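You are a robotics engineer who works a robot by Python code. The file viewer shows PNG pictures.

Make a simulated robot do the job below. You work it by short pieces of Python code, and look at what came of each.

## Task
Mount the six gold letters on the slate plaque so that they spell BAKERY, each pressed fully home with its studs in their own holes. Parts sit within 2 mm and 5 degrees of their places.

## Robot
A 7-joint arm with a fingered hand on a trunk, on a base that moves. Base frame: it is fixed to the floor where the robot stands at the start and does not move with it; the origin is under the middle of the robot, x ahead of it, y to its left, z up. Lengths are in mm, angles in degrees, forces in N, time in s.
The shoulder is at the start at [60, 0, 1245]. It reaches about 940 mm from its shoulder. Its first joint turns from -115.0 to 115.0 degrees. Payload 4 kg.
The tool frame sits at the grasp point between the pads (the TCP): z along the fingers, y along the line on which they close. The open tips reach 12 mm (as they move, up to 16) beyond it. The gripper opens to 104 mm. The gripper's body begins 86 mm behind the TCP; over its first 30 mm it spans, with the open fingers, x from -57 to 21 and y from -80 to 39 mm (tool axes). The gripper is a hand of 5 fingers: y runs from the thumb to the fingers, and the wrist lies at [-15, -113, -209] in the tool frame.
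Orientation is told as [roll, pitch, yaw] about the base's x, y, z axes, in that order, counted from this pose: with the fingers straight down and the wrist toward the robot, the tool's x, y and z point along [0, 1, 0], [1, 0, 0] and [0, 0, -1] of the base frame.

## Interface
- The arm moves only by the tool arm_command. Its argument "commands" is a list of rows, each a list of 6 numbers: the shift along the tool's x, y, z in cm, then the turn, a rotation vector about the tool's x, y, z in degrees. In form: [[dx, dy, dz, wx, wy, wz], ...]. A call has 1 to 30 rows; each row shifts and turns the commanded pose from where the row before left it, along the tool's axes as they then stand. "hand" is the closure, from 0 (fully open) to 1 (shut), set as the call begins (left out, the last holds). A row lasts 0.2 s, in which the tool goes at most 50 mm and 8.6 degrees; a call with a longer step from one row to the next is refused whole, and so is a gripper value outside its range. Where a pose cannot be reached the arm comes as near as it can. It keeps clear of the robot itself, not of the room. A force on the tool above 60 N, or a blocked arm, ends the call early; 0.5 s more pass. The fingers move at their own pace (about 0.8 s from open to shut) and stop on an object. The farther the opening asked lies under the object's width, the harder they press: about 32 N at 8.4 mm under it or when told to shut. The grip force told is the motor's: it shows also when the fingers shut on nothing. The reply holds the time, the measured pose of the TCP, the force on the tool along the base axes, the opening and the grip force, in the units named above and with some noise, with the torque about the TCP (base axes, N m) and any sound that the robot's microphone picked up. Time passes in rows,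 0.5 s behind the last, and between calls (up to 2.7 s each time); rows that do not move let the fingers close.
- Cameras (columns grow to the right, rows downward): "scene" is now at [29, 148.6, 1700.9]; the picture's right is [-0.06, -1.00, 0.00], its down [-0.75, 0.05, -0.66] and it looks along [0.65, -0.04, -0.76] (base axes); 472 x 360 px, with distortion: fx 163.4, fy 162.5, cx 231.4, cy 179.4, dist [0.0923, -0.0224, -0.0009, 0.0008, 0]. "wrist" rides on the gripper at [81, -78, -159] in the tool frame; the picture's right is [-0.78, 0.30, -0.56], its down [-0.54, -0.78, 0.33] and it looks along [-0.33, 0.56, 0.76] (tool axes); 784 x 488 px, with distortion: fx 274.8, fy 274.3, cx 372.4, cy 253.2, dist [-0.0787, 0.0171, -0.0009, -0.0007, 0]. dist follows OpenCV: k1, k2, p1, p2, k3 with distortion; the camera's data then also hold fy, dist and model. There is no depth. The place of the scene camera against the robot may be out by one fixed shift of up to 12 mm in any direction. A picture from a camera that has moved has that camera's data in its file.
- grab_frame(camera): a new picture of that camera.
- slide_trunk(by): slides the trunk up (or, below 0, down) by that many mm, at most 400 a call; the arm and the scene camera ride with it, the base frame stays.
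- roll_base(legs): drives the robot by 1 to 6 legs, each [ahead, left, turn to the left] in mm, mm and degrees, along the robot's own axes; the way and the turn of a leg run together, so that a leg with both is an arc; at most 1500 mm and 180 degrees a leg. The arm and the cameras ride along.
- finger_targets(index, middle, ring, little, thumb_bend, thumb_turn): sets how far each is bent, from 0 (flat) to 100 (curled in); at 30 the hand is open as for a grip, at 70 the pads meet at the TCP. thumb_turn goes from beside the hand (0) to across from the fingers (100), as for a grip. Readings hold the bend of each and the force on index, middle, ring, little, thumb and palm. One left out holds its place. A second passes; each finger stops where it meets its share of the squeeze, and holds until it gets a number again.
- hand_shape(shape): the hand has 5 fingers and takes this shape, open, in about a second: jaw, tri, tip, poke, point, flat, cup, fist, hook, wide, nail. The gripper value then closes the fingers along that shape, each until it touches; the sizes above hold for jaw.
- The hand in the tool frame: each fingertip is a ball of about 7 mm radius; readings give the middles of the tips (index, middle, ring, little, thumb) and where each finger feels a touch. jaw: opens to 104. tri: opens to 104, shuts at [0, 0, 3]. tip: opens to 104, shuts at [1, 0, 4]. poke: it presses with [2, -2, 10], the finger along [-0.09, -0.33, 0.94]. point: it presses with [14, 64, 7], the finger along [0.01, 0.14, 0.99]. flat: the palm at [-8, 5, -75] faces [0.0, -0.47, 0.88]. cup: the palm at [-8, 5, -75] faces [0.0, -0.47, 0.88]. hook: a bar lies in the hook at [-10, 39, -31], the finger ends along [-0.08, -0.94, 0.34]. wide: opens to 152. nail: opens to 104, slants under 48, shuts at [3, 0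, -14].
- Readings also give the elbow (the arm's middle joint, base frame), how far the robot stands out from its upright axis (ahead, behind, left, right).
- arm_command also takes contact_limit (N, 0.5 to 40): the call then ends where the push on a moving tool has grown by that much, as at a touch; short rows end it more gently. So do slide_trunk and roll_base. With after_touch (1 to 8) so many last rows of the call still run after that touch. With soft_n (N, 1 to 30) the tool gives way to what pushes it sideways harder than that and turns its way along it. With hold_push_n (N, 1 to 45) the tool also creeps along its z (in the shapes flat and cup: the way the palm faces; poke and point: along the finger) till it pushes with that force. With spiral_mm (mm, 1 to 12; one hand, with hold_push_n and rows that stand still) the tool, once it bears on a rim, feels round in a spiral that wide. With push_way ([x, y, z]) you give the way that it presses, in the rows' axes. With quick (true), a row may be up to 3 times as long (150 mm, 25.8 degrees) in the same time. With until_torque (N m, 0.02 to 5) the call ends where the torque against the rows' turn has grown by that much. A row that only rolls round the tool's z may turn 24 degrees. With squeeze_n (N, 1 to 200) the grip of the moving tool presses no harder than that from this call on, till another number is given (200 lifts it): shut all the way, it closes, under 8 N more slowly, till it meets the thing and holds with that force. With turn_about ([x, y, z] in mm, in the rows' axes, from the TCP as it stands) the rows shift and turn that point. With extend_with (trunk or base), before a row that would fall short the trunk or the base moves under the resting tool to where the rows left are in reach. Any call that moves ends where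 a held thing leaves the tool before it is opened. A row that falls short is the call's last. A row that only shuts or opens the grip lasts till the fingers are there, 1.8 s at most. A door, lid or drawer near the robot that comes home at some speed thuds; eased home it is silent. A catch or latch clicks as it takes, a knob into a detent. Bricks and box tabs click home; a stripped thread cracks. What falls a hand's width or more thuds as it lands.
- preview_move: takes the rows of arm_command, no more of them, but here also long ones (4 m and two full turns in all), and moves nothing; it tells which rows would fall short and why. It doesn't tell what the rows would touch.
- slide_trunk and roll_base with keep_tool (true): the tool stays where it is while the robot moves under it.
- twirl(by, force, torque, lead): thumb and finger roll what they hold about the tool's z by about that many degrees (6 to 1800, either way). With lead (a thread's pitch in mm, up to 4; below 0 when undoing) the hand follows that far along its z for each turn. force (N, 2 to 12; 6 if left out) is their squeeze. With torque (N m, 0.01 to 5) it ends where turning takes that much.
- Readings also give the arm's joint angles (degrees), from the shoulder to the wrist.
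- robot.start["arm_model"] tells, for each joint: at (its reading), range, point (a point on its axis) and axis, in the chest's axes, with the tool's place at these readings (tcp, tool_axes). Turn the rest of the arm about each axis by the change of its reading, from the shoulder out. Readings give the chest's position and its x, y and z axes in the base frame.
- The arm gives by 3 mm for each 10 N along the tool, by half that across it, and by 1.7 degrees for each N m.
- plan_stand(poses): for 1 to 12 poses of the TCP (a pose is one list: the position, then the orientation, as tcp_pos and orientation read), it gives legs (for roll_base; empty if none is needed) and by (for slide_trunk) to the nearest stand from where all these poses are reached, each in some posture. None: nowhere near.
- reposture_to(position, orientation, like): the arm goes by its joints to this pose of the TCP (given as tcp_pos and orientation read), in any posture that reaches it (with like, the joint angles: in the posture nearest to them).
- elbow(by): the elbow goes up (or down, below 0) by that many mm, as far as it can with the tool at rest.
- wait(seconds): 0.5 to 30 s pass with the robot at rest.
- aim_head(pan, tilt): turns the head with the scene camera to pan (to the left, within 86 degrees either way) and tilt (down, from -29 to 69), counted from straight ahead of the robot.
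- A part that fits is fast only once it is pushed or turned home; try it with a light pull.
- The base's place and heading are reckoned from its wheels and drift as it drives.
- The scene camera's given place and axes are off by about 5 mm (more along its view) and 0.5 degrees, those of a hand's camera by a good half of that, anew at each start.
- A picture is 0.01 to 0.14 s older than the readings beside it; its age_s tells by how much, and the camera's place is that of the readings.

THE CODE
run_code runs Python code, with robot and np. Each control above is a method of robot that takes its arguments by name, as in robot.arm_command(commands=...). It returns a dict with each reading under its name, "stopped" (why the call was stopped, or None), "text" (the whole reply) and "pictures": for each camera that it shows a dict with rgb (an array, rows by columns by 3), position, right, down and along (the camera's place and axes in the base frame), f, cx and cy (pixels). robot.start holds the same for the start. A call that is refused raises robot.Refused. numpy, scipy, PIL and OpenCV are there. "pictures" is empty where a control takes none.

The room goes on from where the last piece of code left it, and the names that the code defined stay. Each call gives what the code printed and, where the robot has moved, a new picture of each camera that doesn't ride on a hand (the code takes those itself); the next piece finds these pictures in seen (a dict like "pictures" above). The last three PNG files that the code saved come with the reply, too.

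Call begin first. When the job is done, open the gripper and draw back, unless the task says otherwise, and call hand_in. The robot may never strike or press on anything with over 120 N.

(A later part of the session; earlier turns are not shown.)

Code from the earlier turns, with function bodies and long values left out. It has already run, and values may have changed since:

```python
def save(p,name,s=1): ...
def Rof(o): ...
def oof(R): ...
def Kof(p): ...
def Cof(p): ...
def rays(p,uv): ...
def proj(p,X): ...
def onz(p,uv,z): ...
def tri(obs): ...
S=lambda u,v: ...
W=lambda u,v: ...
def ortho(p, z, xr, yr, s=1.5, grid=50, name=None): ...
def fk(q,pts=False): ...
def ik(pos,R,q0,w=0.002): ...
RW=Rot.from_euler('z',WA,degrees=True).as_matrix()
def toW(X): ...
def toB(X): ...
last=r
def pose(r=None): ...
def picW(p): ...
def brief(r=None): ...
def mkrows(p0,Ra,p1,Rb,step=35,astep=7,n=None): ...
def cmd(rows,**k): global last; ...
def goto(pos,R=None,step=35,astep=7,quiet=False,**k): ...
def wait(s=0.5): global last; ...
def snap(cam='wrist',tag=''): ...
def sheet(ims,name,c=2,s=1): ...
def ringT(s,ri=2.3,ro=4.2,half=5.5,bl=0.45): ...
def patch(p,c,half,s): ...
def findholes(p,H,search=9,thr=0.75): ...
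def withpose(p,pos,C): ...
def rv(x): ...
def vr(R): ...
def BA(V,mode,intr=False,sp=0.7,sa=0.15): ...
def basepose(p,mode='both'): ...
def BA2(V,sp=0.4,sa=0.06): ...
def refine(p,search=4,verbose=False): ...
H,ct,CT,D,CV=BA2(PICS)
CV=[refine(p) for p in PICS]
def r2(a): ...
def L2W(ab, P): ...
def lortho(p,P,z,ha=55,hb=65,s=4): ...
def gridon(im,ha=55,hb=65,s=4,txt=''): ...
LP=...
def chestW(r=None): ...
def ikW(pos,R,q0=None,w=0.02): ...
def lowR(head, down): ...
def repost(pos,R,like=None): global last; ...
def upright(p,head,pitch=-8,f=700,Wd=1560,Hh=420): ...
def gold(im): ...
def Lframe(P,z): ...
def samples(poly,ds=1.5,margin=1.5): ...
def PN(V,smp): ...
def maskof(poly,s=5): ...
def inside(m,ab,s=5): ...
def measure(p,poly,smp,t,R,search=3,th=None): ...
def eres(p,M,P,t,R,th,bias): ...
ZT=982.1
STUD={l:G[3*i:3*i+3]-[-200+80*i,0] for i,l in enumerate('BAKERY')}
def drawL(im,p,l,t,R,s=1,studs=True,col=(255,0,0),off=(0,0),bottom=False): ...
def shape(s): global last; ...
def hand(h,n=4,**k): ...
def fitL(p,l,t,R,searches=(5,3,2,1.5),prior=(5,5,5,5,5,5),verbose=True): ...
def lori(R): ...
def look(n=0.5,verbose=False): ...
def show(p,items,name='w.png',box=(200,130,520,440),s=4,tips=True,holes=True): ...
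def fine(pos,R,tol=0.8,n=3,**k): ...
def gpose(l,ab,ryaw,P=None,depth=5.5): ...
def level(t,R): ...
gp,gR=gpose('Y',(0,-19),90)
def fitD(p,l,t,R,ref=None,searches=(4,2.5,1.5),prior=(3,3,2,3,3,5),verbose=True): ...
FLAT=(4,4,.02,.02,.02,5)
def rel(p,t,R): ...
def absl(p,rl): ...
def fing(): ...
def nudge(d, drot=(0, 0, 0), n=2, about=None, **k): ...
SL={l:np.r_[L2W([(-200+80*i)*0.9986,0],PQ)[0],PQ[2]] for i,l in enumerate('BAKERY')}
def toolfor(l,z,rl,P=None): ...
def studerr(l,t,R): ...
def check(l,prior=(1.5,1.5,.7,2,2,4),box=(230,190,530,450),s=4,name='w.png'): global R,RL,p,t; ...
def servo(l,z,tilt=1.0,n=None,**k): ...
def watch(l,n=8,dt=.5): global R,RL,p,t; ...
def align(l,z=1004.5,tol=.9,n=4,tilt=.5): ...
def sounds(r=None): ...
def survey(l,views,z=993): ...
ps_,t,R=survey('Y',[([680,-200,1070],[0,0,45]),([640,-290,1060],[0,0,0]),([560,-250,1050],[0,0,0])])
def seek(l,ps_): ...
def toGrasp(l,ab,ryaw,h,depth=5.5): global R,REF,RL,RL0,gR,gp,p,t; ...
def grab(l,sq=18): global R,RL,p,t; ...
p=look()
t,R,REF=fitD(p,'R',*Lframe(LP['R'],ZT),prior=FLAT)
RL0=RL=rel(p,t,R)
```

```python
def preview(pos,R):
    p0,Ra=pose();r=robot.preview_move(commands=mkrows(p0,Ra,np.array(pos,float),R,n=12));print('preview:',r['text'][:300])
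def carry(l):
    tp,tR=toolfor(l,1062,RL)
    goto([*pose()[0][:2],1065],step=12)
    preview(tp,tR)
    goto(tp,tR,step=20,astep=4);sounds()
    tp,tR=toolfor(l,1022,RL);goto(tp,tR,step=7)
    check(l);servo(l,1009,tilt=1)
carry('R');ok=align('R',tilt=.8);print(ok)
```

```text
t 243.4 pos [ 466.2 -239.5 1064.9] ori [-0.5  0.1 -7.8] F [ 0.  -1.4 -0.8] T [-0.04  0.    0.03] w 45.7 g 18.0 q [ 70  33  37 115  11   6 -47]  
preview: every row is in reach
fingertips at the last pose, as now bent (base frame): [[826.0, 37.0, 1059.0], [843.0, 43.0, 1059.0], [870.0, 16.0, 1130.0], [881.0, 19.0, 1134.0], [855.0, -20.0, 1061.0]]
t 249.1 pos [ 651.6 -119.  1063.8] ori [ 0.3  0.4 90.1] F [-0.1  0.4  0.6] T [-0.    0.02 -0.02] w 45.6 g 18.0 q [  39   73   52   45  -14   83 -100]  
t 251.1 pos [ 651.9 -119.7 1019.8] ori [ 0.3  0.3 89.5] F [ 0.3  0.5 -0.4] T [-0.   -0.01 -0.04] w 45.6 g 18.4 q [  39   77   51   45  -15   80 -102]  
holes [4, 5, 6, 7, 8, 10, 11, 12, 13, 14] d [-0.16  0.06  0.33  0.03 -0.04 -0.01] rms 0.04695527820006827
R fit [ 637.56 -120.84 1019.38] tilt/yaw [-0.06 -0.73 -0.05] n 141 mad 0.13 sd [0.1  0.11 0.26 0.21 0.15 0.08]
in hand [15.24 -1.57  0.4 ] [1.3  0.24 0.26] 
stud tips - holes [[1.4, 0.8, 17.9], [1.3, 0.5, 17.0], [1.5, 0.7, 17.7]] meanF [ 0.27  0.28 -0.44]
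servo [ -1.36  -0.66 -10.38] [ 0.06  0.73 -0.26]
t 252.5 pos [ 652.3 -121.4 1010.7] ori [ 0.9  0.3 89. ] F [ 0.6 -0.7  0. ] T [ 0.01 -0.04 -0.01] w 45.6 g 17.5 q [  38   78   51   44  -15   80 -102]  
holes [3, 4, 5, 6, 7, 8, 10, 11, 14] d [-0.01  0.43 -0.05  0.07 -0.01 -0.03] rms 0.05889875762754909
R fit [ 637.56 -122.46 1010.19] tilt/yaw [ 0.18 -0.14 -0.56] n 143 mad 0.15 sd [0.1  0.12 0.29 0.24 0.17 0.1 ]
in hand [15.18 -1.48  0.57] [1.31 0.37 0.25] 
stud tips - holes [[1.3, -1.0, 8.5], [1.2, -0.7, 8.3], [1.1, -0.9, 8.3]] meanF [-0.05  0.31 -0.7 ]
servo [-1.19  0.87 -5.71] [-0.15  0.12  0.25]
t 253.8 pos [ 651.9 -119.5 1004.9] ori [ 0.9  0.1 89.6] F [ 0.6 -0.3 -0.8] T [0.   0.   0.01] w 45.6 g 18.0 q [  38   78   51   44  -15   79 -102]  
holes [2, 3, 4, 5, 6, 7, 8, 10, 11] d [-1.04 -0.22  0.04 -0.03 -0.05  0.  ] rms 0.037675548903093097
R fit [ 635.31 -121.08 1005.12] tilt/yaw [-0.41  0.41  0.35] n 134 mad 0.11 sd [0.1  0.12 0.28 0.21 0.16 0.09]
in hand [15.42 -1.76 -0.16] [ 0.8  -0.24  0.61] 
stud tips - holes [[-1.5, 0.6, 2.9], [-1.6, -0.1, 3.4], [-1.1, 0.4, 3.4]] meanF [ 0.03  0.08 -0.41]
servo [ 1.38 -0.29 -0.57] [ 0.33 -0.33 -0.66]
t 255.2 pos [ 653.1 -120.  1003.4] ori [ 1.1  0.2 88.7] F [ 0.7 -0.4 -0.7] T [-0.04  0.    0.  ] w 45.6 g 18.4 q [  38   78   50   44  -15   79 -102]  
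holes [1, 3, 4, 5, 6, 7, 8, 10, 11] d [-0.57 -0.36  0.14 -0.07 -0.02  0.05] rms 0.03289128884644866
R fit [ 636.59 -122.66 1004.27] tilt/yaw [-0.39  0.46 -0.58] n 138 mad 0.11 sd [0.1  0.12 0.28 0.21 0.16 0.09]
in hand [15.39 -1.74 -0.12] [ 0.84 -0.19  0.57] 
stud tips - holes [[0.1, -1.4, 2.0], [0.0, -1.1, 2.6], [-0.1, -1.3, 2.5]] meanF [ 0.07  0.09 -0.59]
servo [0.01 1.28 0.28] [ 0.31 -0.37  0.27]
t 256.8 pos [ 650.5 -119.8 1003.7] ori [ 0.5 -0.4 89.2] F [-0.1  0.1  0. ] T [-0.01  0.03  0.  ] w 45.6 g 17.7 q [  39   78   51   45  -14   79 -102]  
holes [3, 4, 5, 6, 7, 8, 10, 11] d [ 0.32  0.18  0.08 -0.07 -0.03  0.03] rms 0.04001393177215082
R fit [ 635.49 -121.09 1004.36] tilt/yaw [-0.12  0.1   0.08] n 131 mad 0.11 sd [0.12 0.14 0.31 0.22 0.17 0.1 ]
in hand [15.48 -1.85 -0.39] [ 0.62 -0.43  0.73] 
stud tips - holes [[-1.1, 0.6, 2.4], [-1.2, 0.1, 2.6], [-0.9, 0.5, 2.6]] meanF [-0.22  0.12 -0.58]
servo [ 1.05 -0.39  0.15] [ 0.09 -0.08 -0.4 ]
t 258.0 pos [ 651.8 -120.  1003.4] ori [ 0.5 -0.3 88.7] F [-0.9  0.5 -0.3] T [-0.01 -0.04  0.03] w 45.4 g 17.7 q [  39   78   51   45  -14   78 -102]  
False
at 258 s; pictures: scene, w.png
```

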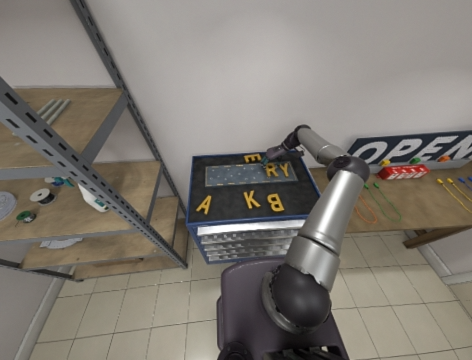

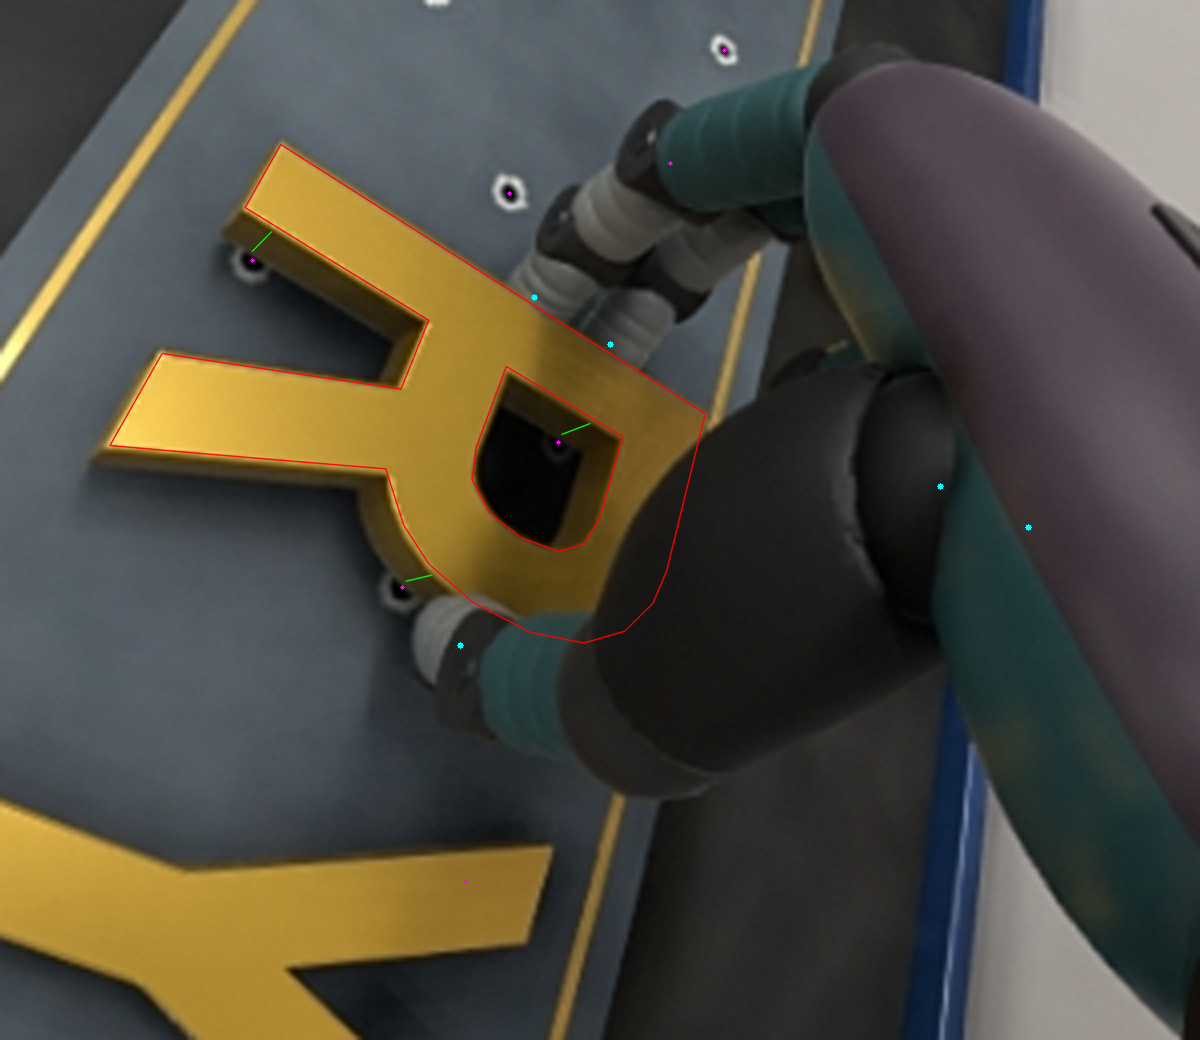

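```python
def align(l,z=1004.3,tol=.8,n=6):
    for i in range(n):
        check(l);e=studerr(l,t,R)
        if np.hypot(e[:,0],e[:,1]).max()<tol and abs(t[2]-z)<1.6: return True
        tt,Rt=Lframe(SL[l],z);dr=vr(Rt@R.T);dr=np.where(np.abs(dr)>[.8,.8,.35],dr*.6,0)
        c=np.r_[STUD[l].mean(0),-22];cur=t+R@c;d=tt+Rt@c-cur
        d[:2]*=.55 if np.linalg.norm(d[:2])<2.5 else .85
        nudge(d,dr,n=max(2,int(np.linalg.norm(d)/3)),about=cur+(pose()[0]-p['T']),contact_limit=4)
        if last['stopped']:brief();return False
    return False
def insert(l):
    nudge([0,0,-8],n=8,contact_limit=4);brief();sounds();check(l)
    if last['stopped'] or t[2]>999.5: print('NOT IN');return False
    for i in range(5):
        nudge([0,0,-1],n=2,contact_limit=6);sounds();wait(.5);F=np.array(last['mean force'])@RW;print(pose()[0],F,last['finger forces'])
        if F[2]>2.5:break
    check(l);return True
ok=align('R');print(ok)
if ok: insert('R')
```

```text
holes [2, 3, 4, 5, 6, 7, 8, 10, 11] d [-0.37 -0.47  0.11  0.04  0.03 -0.03] rms 0.04379617800816551
R fit [ 636.01 -121.9  1004.6 ] tilt/yaw [-0.09  0.25 -0.82] n 130 mad 0.1 sd [0.1  0.13 0.28 0.2  0.16 0.09]
in hand [15.97 -1.77 -0.4 ] [ 0.55 -0.42  0.33] 
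stud tips - holes [[-0.3, -0.7, 2.6], [-0.4, -0.0, 2.9], [-0.7, -0.5, 2.8]] meanF [-0.37  0.28 -0.63]
holes [3, 4, 5, 6, 7, 8, 10, 11] d [-0.68 -0.66 -0.25  0.03  0.04 -0.02] rms 0.02798109665360148
R fit [ 637.25 -122.26 1005.4 ] tilt/yaw [-0.1   0.31 -0.79] n 126 mad 0.09 sd [0.11 0.13 0.3  0.21 0.16 0.1 ]
in hand [15.98 -1.76 -0.41] [ 0.51 -0.45  0.37] 
stud tips - holes [[0.9, -1.0, 3.4], [0.8, -0.4, 3.8], [0.5, -0.8, 3.6]] meanF [-0.11 -0.03 -0.81]
holes [2, 3, 4, 5, 6, 7, 8, 10, 11] d [-0.47  0.15  0.28  0.04 -0.02 -0.04] rms 0.036205351087190696
R fit [ 637.28 -121.56 1003.11] tilt/yaw [ 0.13  0.07 -0.43] n 137 mad 0.11 sd [0.11 0.13 0.29 0.21 0.16 0.1 ]
in hand [15.29 -1.53 -0.02] [ 0.78 -0.22  0.22] 
stud tips - holes [[0.9, -0.0, 1.3], [0.8, 0.1, 1.4], [0.7, 0.0, 1.2]] meanF [-0.38  0.12 -0.55]
holes [3, 4, 5, 6, 7, 8, 10, 11] d [-0.27 -0.23 -0.77 -0.03  0.    0.  ] rms 0.04214417952993483
R fit [ 636.65 -120.87 1004.58] tilt/yaw [-0.01  0.08 -0.36] n 133 mad 0.12 sd [0.1  0.12 0.27 0.2  0.16 0.09]
in hand [15.37 -1.59 -0.15] [ 0.75 -0.33  0.27] 
stud tips - holes [[0.2, 0.6, 2.7], [0.2, 0.7, 2.8], [0.1, 0.7, 2.7]] meanF [ 0.2   0.31 -0.55]
True
t 264.6 pos [ 653.  -118.9  995.7] ori [ 0.6 -0.3 89.2] F [ 0.8 -2.5 -0.6] T [-0.02 -0.    0.01] w 45.5 g 18.4 q [  38   79   50   44  -14   78 -103]  
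holes [4, 5, 6, 7, 8, 10, 11] d [-0.42  0.39  0.99  0.02 -0.05  0.03] rms 0.04928409881528179
R fit [ 636.64 -121.13  997.38] tilt/yaw [-0.21  0.39 -0.22] n 123 mad 0.09 sd [0.11 0.14 0.31 0.21 0.16 0.09]
in hand [15.36 -1.92 -0.5 ] [ 0.44 -0.48  0.43] 
stud tips - holes [[0.1, 0.4, -4.8], [-0.0, 0.3, -4.2], [0.1, 0.4, -4.4]] meanF [-0.58 -1.65  0.39]
[ 651.69 -118.75  995.4 ] [-0.48 -1.86  0.4 ] [8.0, 8.4, 0.0, 0.1, 18.4, 0.1]
[ 651.68 -119.07  995.8 ] [ 0.17 -2.41  0.77] [8.0, 8.4, 0.1, 0.1, 18.7, 0.0]
[ 651.98 -119.71  992.8 ] [-0.19 -1.51  0.  ] [8.1, 8.4, 0.0, 0.0, 18.4, 0.0]
[ 652.49 -118.3   991.5 ] [-1.02 -1.61  0.77] [8.1, 8.3, 0.1, 0.1, 18.4, 0.0]
[ 652.61 -118.56  991.3 ] [-0.78 -0.32  1.96] [8.7, 9.8, 0.0, 0.0, 18.7, 0.0]
holes [3, 4, 5, 6, 7, 8, 10, 11] d [-0.42 -0.44  0.12  0.01 -0.18 -0.03] rms 0.05033934109312607
R fit [ 636.97 -120.96  992.18] tilt/yaw [ 0.23 -0.23 -0.26] n 118 mad 0.09 sd [0.22 0.25 0.52 0.29 0.18 0.11]
in hand [15.11 -1.78 -0.14] [ 0.99 -0.15  0.43] 
stud tips - holes [[0.6, 0.7, -9.5], [0.6, 0.6, -9.7], [0.6, 0.7, -9.7]] meanF [-1.06 -0.07  2.04]
at 271 s; pictures: scene, w.png
```

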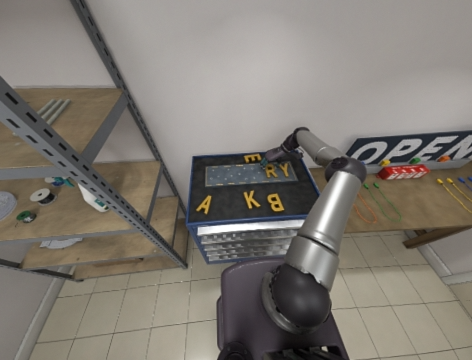

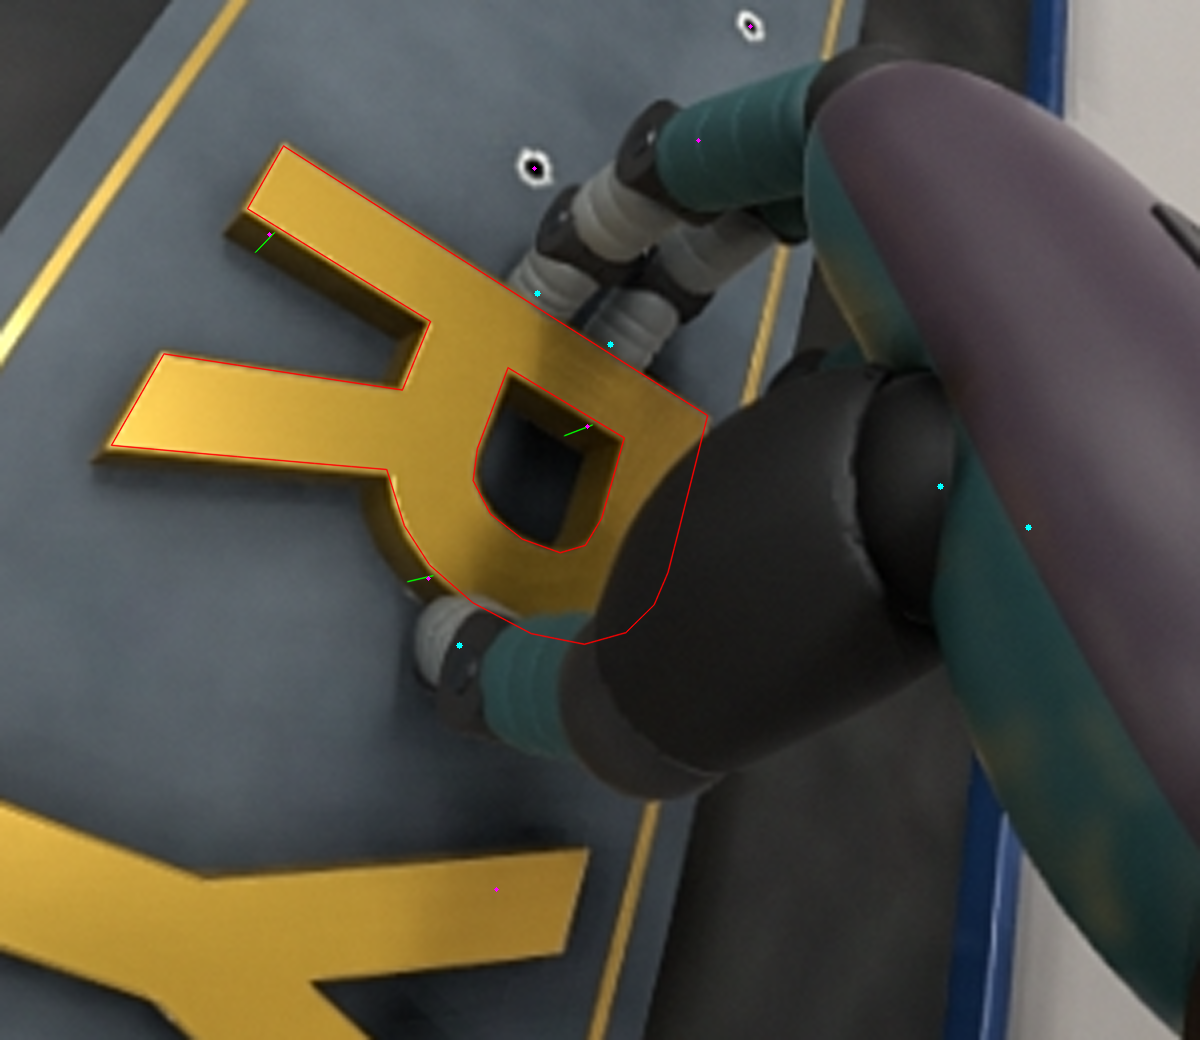

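```python
def release(h):
    hand(h,n=5);brief();fing()
    nudge([0,0,25],n=5,contact_limit=4);sounds()
    if last['stopped']:brief();return
    nudge([0,0,45],n=3);brief()
release(0.41)
ps_,t,R=survey('R',[([680,-130,1070],[0,0,50]),([680,-130,1070],[0,0,10])])
LP['E']=seek('E',ps_)
sheet([ortho(q,z,(700,850),(-160,80),4,10) for q,z in((CV[2],975),(CV[16],975),(CV[2],960),(CV[16],960))],'a.png')
print(tri([(CV[5],(999-784,576-488)),(CV[6],(313,54)),(CV[4],(97,493-488))]),tri([(CV[15],(1075-784,9)),(CV[16],(232,527-488)),(CV[17],(1085-784,590-488)),(CV[9],(1195-784,636-488))]))
```

```text
t 273.7 pos [ 652.7 -118.6  991.3] ori [ 0.5 -0.4 89.2] F [ 0.6 -0.6  2.1] T [ 0.07 -0.04 -0.01] w 62.9 g 0.1 q [  38   80   50   44  -14   78 -103]  
tips [[8.8, 37.3, 4.2], [-7.8, 38.8, 3.6], [-24.7, -6.5, -55.9], [-36.4, -8.0, -62.2], [-0.8, -41.3, 3.8]] ff [0.0, 1.7, 0.0, 0.0, 0.0, 0.0] {'touch': [None, [-13.6, 36.8, 12.0], None, None, None]}
t 276.5 pos [ 651.2 -118.5 1060.3] ori [ 0.6 -0.3 89.2] F [ 1.1 -0.9  0.5] T [-0.01  0.   -0.02] w 61.6 g 0.1 q [  39   73   52   45  -13   82 -100]  
holes [0, 1, 2, 3, 4, 5, 6, 7, 8, 9, 10, 11] d [-0.21  0.77  0.57  0.08 -0.01  0.02] rms 0.028260900064256998
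holes [3, 6, 7, 8, 9, 10, 11] d [-0.1  -0.29 -0.37 -0.03  0.06  0.04] rms 0.04128032712979031
R fit [ 636.84 -121.3   992.35] tilt/yaw [ 0.51  0.02 -0.32] n 304 mad 0.09 sd [0.03 0.02 0.07 0.19 0.1  0.03]
stud tips - holes [[0.4, 0.4, -9.3], [0.4, 0.5, -9.3], [0.4, 0.4, -9.7]]
E fit [760.14 -38.7  982.09] tilt/yaw [  0.    -0.   -83.37] n 342 mad 0.06 sd [0.03 0.02 0.02 0.02 0.02 0.04]
  was [760.15 -38.76 -83.41]
(array([817.9 , 331.55, 971.09]), [0.3, 0.3, 0.8]) (array([ 813.85, -339.28,  968.98]), [0.5, 0.5, 0.7, 0.7])
at 281 s; pictures: scene, a.png
```

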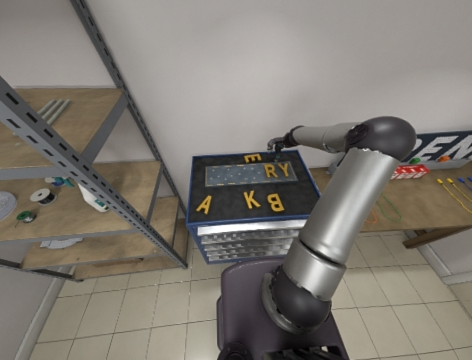

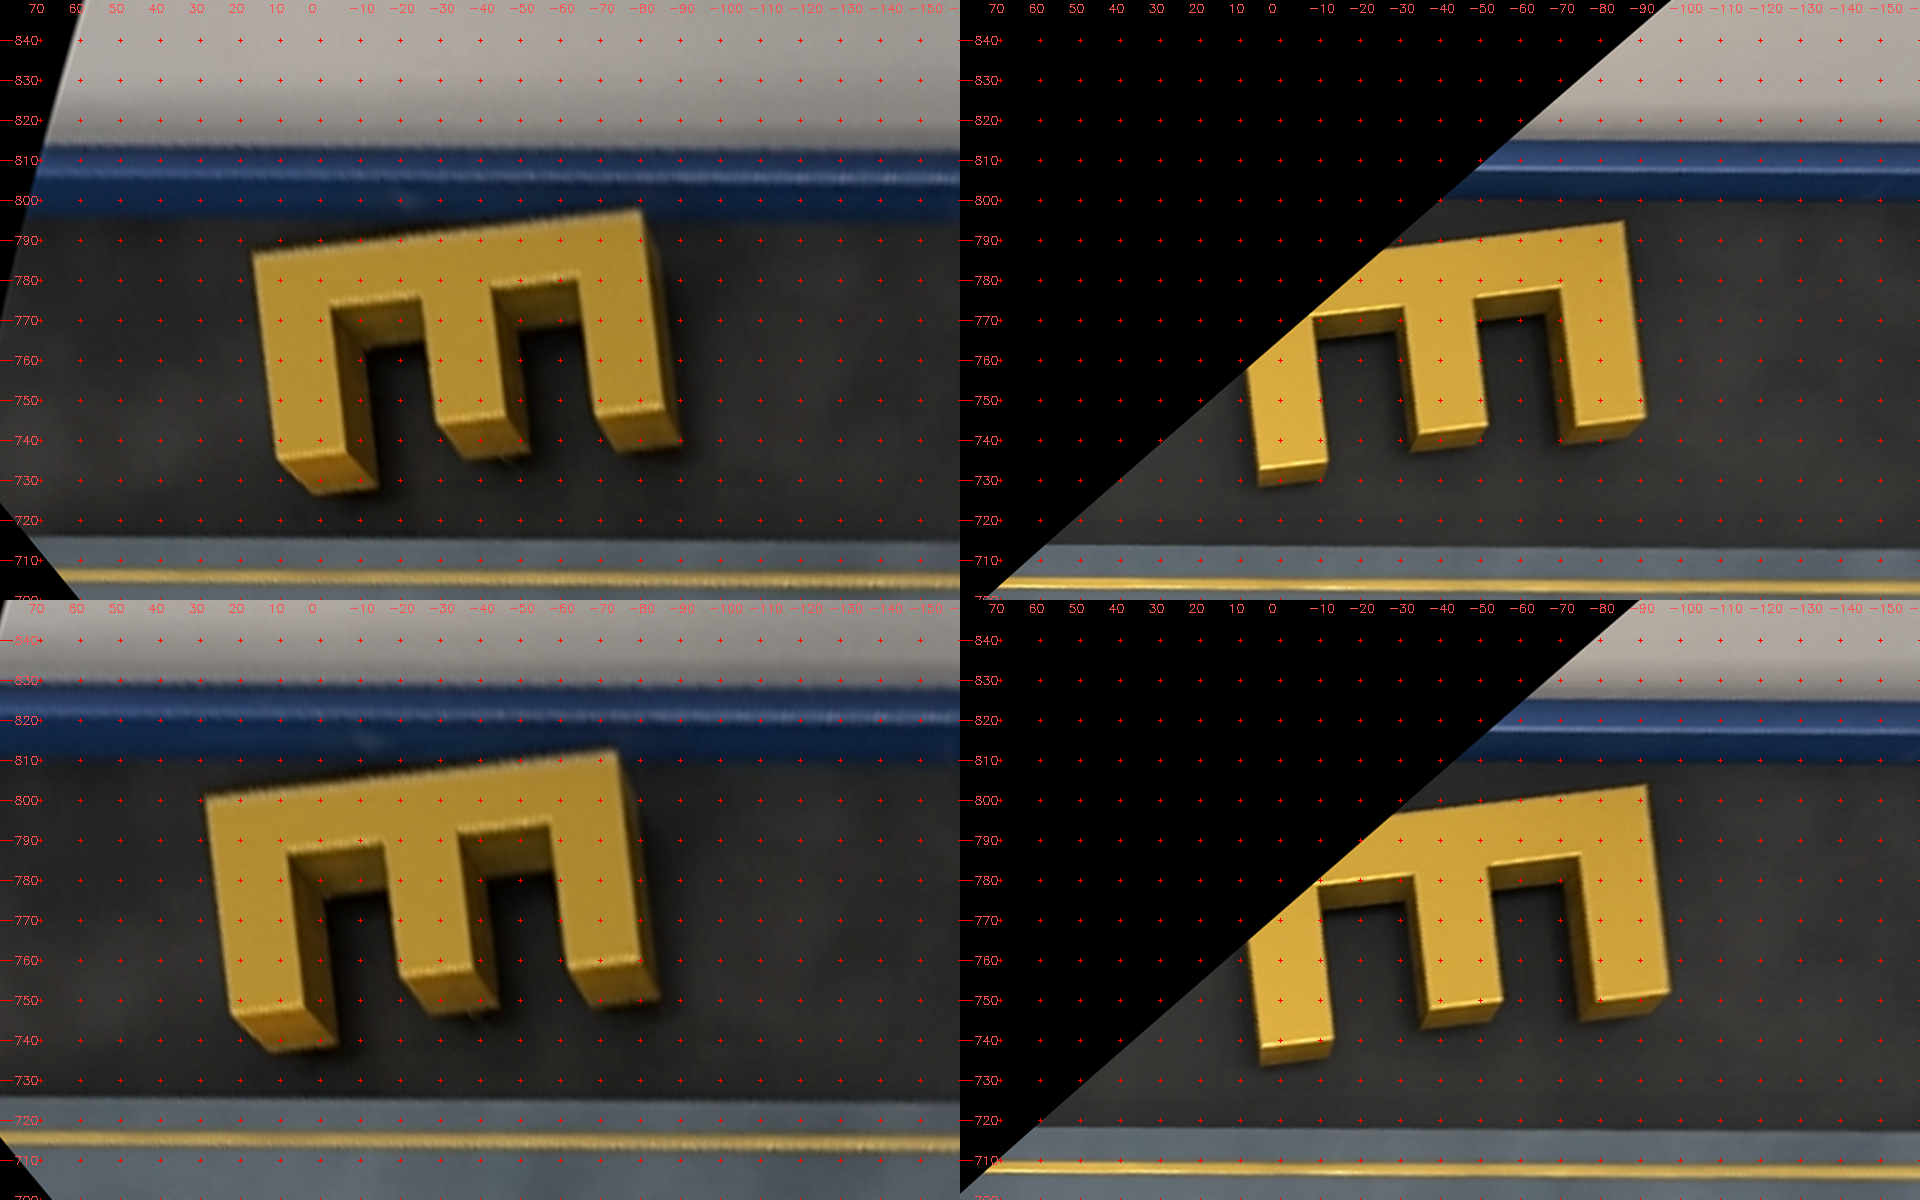

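```python
TILT=0
def gpose(l,ab,ryaw,P=None,depth=5.5):
    P=LP[l] if P is None else P
    Rg=Rof([0,0,P[2]+ryaw])@rv([0,-TILT,0])
    return np.r_[L2W(ab,P)[0],ZT-depth]-Rg@[0,0,3.5],Rg
TILT=18
gp,gR=gpose('E',(3,0),180,depth=6);print(gp,oof(gR),ikW(gp,gR))
box=np.array([[x,y,z] for x in(-58,24) for y in(-68,74) for z in(-129,-30)]);print('max x',(box@gR.T+gp)[:,0].max(),'wrist',gp+gR@[-15,-113,-209],'cam',gp+gR@ct)
goto([660,-60,1080],gR,hand=0.0,step=22,astep=5)
preview(gp,gR)
goto(gp+[0,0,70],gR,step=6,contact_limit=5)
p=look(verbose=True);t,R,REF=fitD(p,'E',*Lframe(LP['E'],ZT),prior=FLAT);show(p,[('E',t,R)],box=(200,100,600,440),s=3);fing()
```

```text
[756.08 -39.17 979.43] [-18.     0.    96.63] (array([  24.34,   84.6 ,   45.06,   29.73,   -4.58,   69.9 , -119.06]), np.float64(0.04308339703774268))
max x 809.5141124926846 wrist [ 719.14 -157.22 1182.83] cam [ 643.35 -126.62 1105.03]
t 285.2 pos [ 660.9  -60.4 1080.2] ori [-17.7   0.3  96.5] F [ 0.  -0.8  0.1] T [-0.01 -0.01 -0.01] w 98.3 g 0.1 q [  47   69   63   65  -18   63 -108]  
preview: every row is in reach
fingertips at the last pose, as now bent (base frame): [[881.0, 170.0, 974.0], [896.0, 178.0, 978.0], [924.0, 117.0, 1041.0], [932.0, 120.0, 1050.0], [942.0, 68.0, 978.0]]
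t 289.9 pos [ 755.6  -37.6 1049.5] ori [-18.1  -0.1  96.6] F [ 0.1 -0.  -0.4] T [ 0.02  0.   -0.01] w 98.3 g 0.1 q [  28   81   60   33  -19   74 -111]  
holes [0, 1, 2, 3, 4, 5, 6, 7, 8, 9, 10, 11] d [-1.12  0.08 -0.26  0.   -0.08  0.02] rms 0.03707687269517928
E fit [760.31 -38.87 982.12] tilt/yaw [  0.     0.01 -83.32] n 205 mad 0.1 sd [0.03 0.03 0.02 0.02 0.02 0.05]
tips [[8.5, 58.8, 2.8], [-8.1, 58.9, 3.8], [-24.7, -6.5, -55.9], [-36.4, -8.0, -62.2], [-0.3, -60.4, 1.0]] ff [0.0, 0.1, 0.1, 0.1, 0.1, 0.0] {}
at 290 s; pictures: scene, w.png
```

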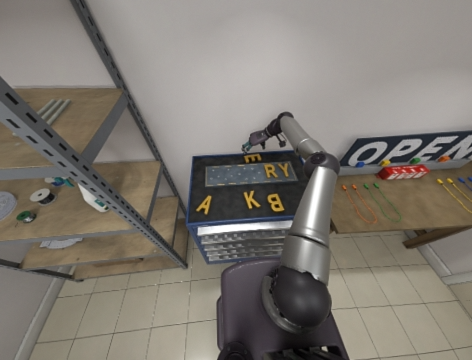

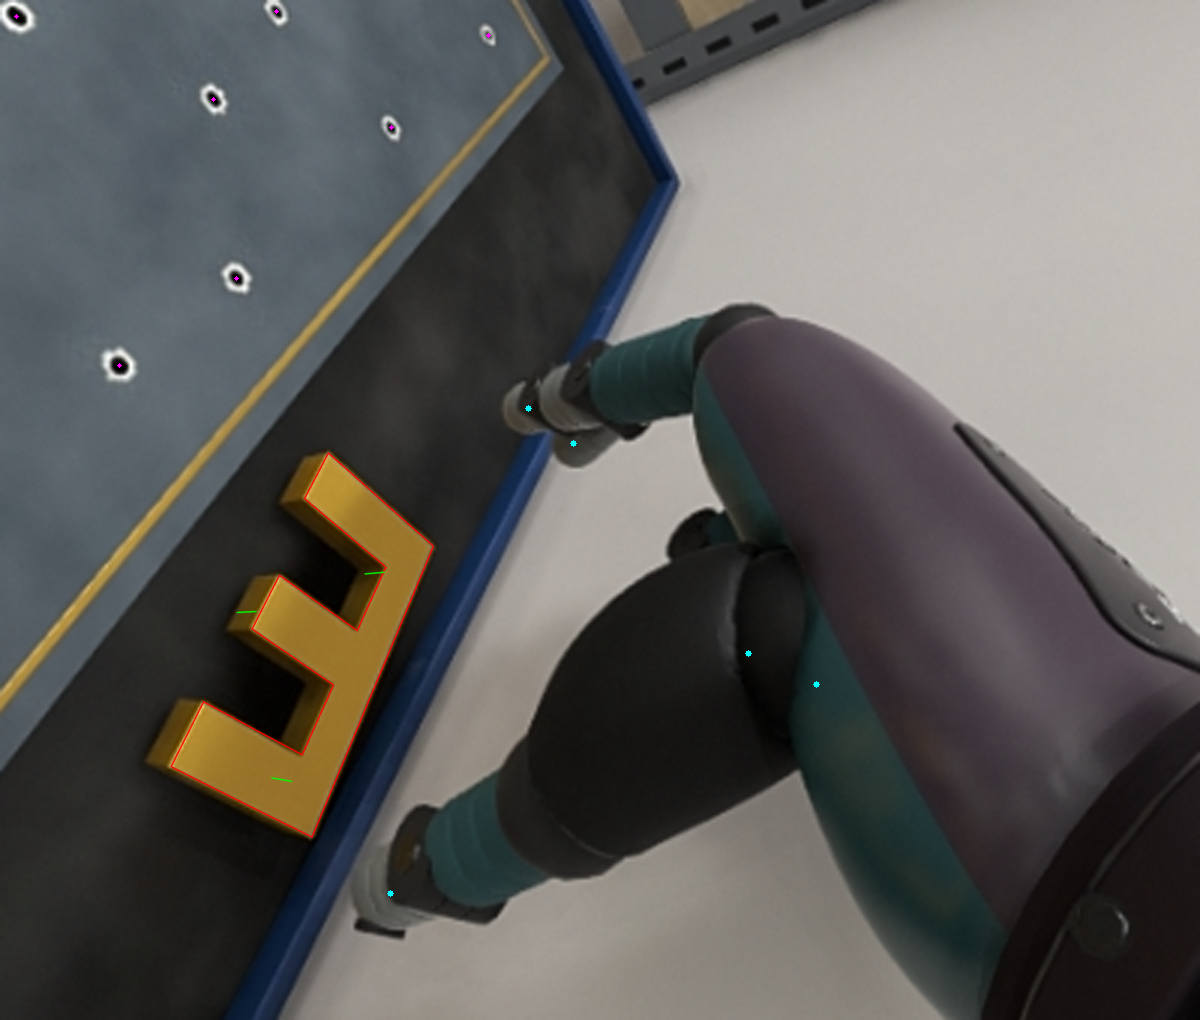

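```python
def descend(l,ab,ryaw,depth=5.5,dzs=(28,14,0,0)):
    global gp,gR,p,t,R,REF,RL0,RL
    for j,dz in enumerate(dzs):
        p=look();t,R,REF=fitD(p,l,*Lframe(LP[l],ZT),prior=FLAT)
        P=level(t,R)
        if len(REF)<35 or np.abs(P-LP[l]).max()>3:
            print('NOT AS EXPECTED',P,LP[l]);show(p,[(l,t,R)]);return False
        g,gR=gpose(l,ab,ryaw,P=P,depth=depth);d=g+[0,0,dz]-p['T'];dr=vr(gR@p['RT'].T);print(dz,'corr',d,dr)
        dr=np.where(np.abs(dr)>.5,dr*.7,0)
        if np.linalg.norm(d)>1:
            d=np.where(np.abs(d)<2,d*.65,d)
            r=nudge(d,dr,n=max(2,int(abs(d[2])/4)),contact_limit=4)
            if r['stopped']:brief();return False
    p=look();t,R,REF=fitD(p,l,*Lframe(LP[l],ZT),prior=FLAT);RL0=RL=rel(p,t,R);print('rel',RL0[0]);show(p,[(l,t,R)]);fing()
    print('tips in letter frame',(((np.array(last['fingertips'])[[0,1,4]]@p['RT'].T+p['T'])-t)@R).round(1).tolist());return True
descend('E',(2,0.5),180,depth=6.5,dzs=(35,20,20,8,0,0))
```

```text
E fit [760.32 -38.88 982.11] tilt/yaw [  0.     0.01 -83.32] n 203 mad 0.09 sd [0.03 0.03 0.02 0.02 0.02 0.05]
35 corr [  2.39  -1.84 -35.3 ] [-0.08  0.18  0.11]
E fit [760.36 -38.87 982.12] tilt/yaw [  0.01   0.01 -83.4 ] n 199 mad 0.11 sd [0.03 0.03 0.02 0.02 0.02 0.05]
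20 corr [ -0.27  -0.17 -15.74] [-0.07  0.19  0.02]
E fit [760.23 -38.91 982.12] tilt/yaw [  0.01   0.01 -83.41] n 199 mad 0.12 sd [0.03 0.03 0.02 0.02 0.02 0.05]
20 corr [-0.27  0.01  1.59] [-0.11  0.19  0.02]
E fit [760.34 -38.87 982.13] tilt/yaw [  0.02   0.01 -83.38] n 204 mad 0.12 sd [0.03 0.03 0.02 0.02 0.02 0.05]
8 corr [ -0.69   0.28 -12.92] [-0.09  0.21  0.04]
E fit [760.28 -38.9  982.14] tilt/yaw [  0.02   0.03 -83.43] n 204 mad 0.15 sd [0.03 0.03 0.02 0.02 0.02 0.06]
0 corr [ 0.23 -0.16 -7.15] [-0.1   0.19 -0.01]
E fit [760.21 -38.91 982.13] tilt/yaw [  0.02   0.03 -83.37] n 170 mad 0.14 sd [0.03 0.03 0.02 0.02 0.02 0.05]
0 corr [-0.65  0.09  0.21] [-0.09  0.19  0.05]
E fit [760.21 -38.92 982.13] tilt/yaw [  0.01   0.02 -83.42] n 177 mad 0.12 sd [0.03 0.03 0.02 0.02 0.02 0.05]
rel [-3.37  0.67 -2.42]
tips [[8.5, 58.8, 2.8], [-8.1, 58.9, 3.8], [-24.7, -6.5, -55.9], [-36.4, -8.0, -62.2], [-0.3, -60.4, 1.0]] ff [0.0, 0.0, 0.1, 0.1, 0.1, 0.0] {}
tips in letter frame [[9.6, -58.1, -8.6], [-6.4, -58.2, -4.4], [1.9, 61.1, -4.2]]
at 300 s; pictures: scene, w.png
```

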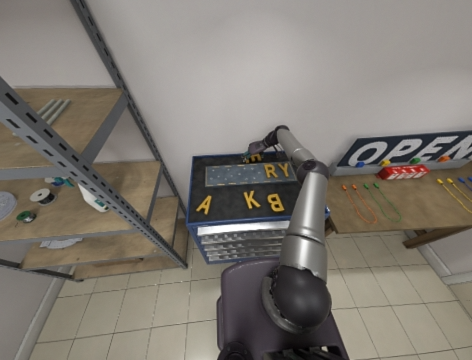

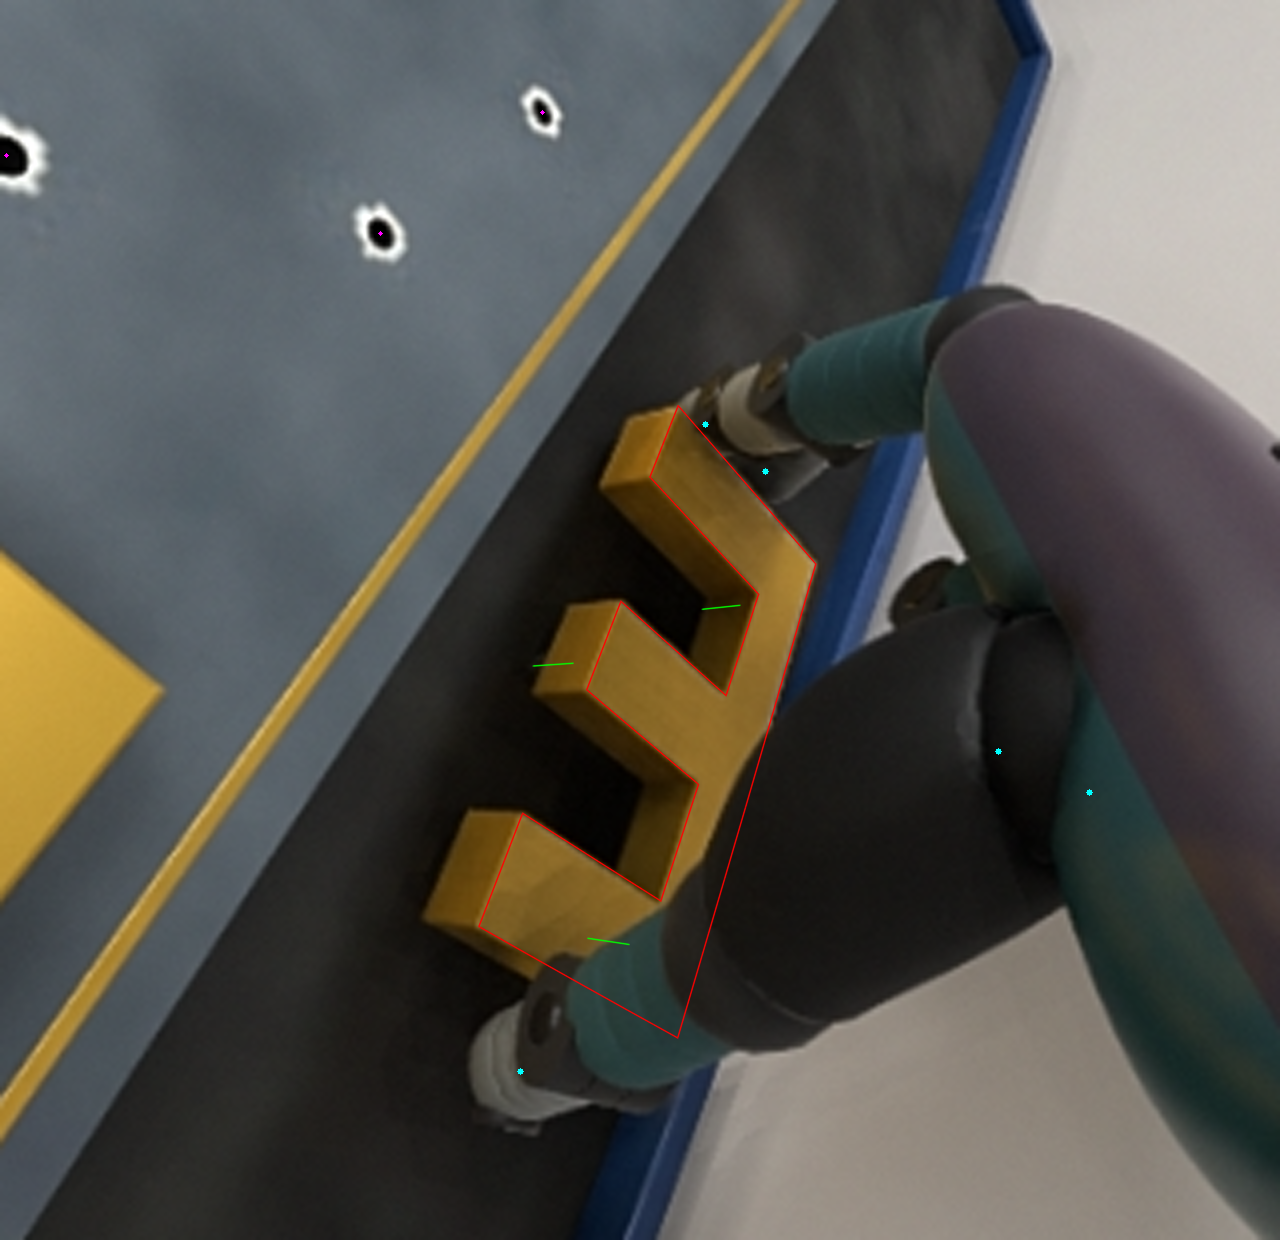

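```python
grab('E',sq=15)
```

```text
t 301.7 pos [757.7 -39.3 979. ] ori [-18.2  -0.1  96.6] F [0.2 0.5 0.8] T [-0.03  0.01  0.01] w 90.3 g 14.8 q [  26   88   58   29  -19   71 -116]  
tips [[8.7, 55.9, 3.7], [-8.0, 53.6, 4.2], [-24.7, -7.4, -63.3], [-36.2, -6.6, -68.9], [0.5, -51.3, 3.4]] ff [9.8, 7.0, 0.0, 0.0, 16.9, 0.0] {'touch': [[8.5, 49.8, -6.3], [-8.4, 50.2, 4.9], None, None, [0.0, -45.7, -1.8]]}
E fit [759.95 -37.33 982.12] tilt/yaw [  0.13  -0.06 -82.74] n 171 mad 0.07 sd [0.11 0.09 0.14 0.08 0.1  0.06]
[-3.27  2.28 -2.26] [0.11 0.09 0.69]
t 305.2 pos [ 757.2  -39.3 1036. ] ori [-18.1  -0.1  96.6] F [-0.4 -0.1 -1. ] T [-0.04  0.   -0.01] w 90.3 g 15.2 q [  28   82   60   32  -19   74 -112]  
tips [[8.7, 55.9, 3.7], [-8.0, 53.6, 4.2], [-25.3, -4.3, -66.9], [-36.8, -5.9, -69.5], [0.5, -51.3, 3.4]] ff [9.8, 6.9, 0.1, 0.0, 16.8, 0.1] {'touch': [[9.3, 49.0, -6.0], [-8.3, 49.4, 3.8], None, None, [-0.2, -45.6, -2.3]]}
E fit [ 759.41  -36.55 1037.59] tilt/yaw [ -0.37   0.57 -82.36] n 132 mad 0.11 sd [0.13 0.11 0.17 0.1  0.13 0.09]
[-3.77  2.67 -1.3 ] [-0.54 -0.39  1.06]
at 306 s; pictures: scene, w.png
```

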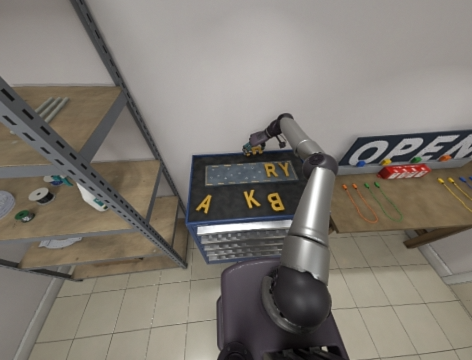

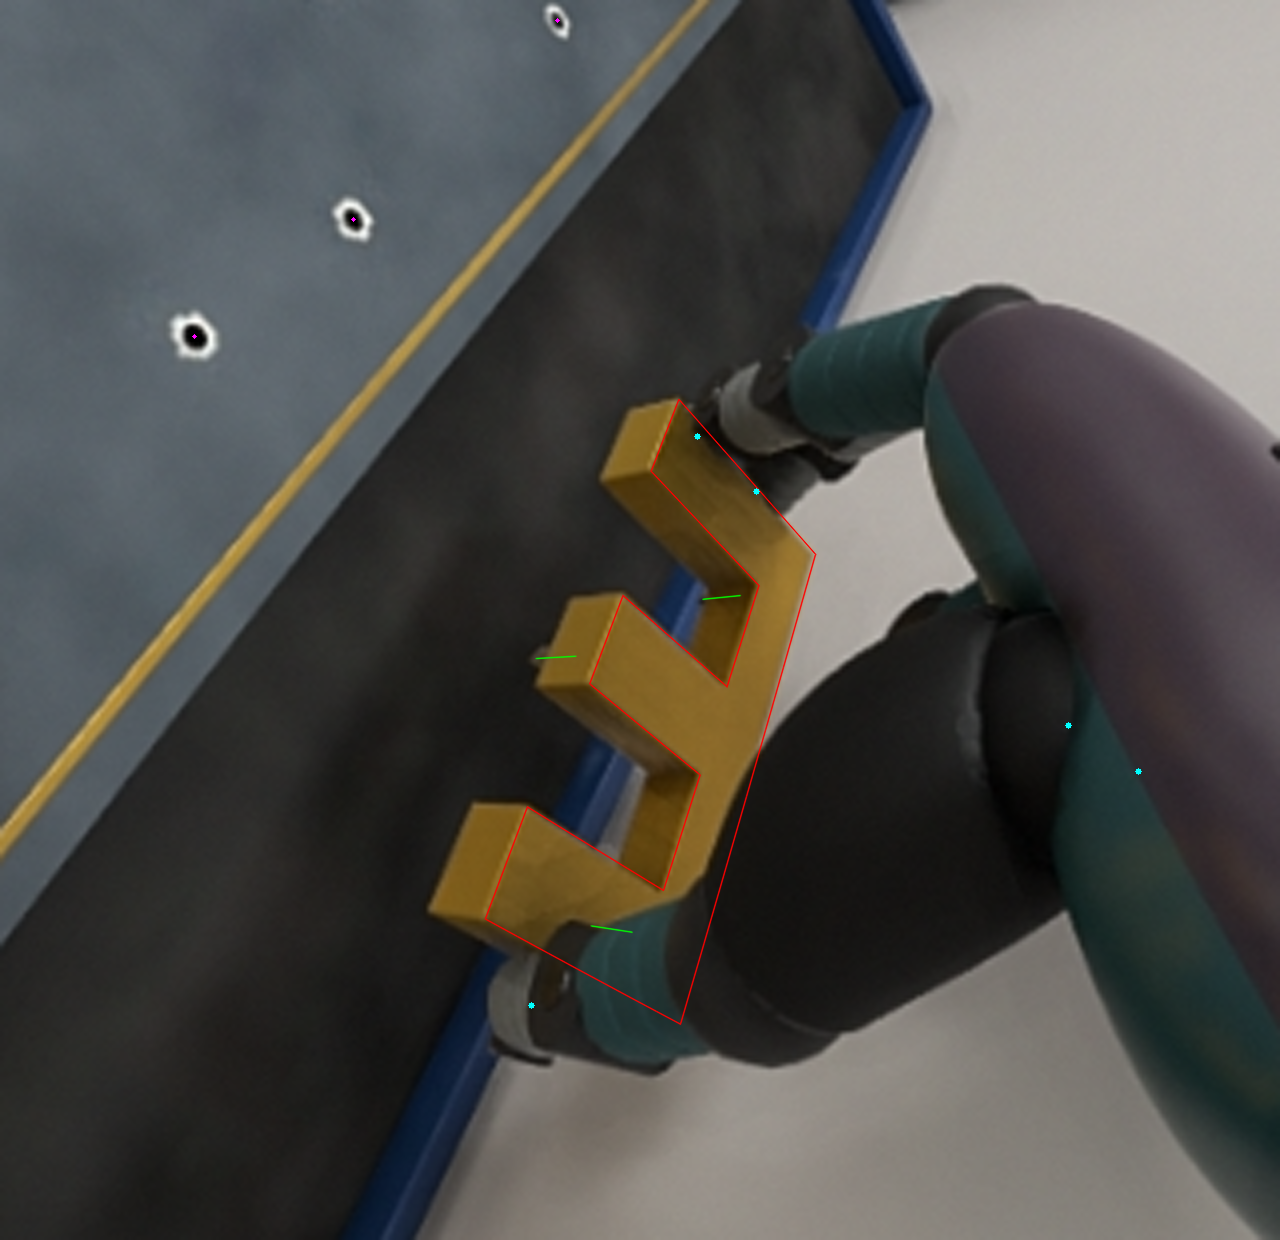

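```python
PE=np.array([478,-220,-83.])
nudge([-15,0,30],n=4)
tp,tR=toolfor('E',1068,RL,PE);preview(tp,tR)
goto(tp,tR,step=18,astep=4);sounds()
tp,tR=toolfor('E',1000,RL,PE);goto(tp,tR,step=7)
p=look(verbose=True);t,R,_=fitD(p,'E',*absl(p,RL),ref=REF);RL=rel(p,t,R)
tt,Rt=Lframe(PE,986);nudge(tt-t,vr(Rt@R.T),n=5,about=t,contact_limit=3);brief()
p=look(verbose=True);t,R,_=fitD(p,'E',*absl(p,RL),ref=REF);RL=rel(p,t,R)
nudge([0,0,-(t[2]-ZT)-2],n=8,contact_limit=2);brief()
p=look(verbose=True);t,R,_=fitD(p,'E',*absl(p,RL),ref=REF);print(last['mean force']);show(p,[('E',t,R)]);
```

```text
preview: every row is in reach
fingertips at the last pose, as now bent (base frame): [[685.0, -102.0, 1060.0], [700.0, -96.0, 1065.0], [719.0, -150.0, 1137.0], [729.0, -148.0, 1145.0], [738.0, -194.0, 1064.0]]
t 311.7 pos [ 475.8 -222.3 1067.3] ori [-18.2   0.3  96.1] F [-0.1  1.3 -0.1] T [-0.04  0.01 -0.01] w 90.1 g 15.1 q [  81   64   65   88  -17   67 -125]  
t 314.1 pos [ 475.6 -224.8  996.7] ori [-18.6   0.5  96. ] F [-0.6  0.5 -0.8] T [ 0.01  0.02 -0.02] w 90.8 g 14.8 q [  80   71   60   87  -21   61 -128]  
E fit [ 478.01 -222.21  999.33] tilt/yaw [ -0.41  -0.5  -82.63] n 172 mad 0.12 sd [0.13 0.1  0.16 0.1  0.1  0.08]
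t 316.3 pos [ 475.8 -221.6  984. ] ori [-19.2  -0.1  95.4] F [0.2 0.2 0. ] T [ 0.04 -0.   -0.01] w 90.2 g 14.9 q [  80   72   59   87  -21   60 -129]  
E fit [ 477.86 -219.24  987.18] tilt/yaw [  0.68   0.11 -83.96] n 176 mad 0.1 sd [0.11 0.08 0.13 0.09 0.1  0.07]
t 319.1 pos [ 476.4 -221.8  979.2] ori [-18.9  -0.2  95.6] F [ 0.   0.  -0.1] T [-0.04 -0.01 -0.03] w 89.8 g 14.8 q [  80   73   59   87  -21   59 -129] STOP stopped in row 8: the force on the tool changed by as much as was asked; the commanded pose now lies on the row's line, as far along as the tool got 
E fit [ 478.36 -219.2   982.4 ] tilt/yaw [  0.36   0.06 -83.46] n 175 mad 0.08 sd [0.11 0.08 0.13 0.08 0.1  0.07]
[-0.24, 0.0, -0.06]
at 320 s; pictures: scene, w.png
```

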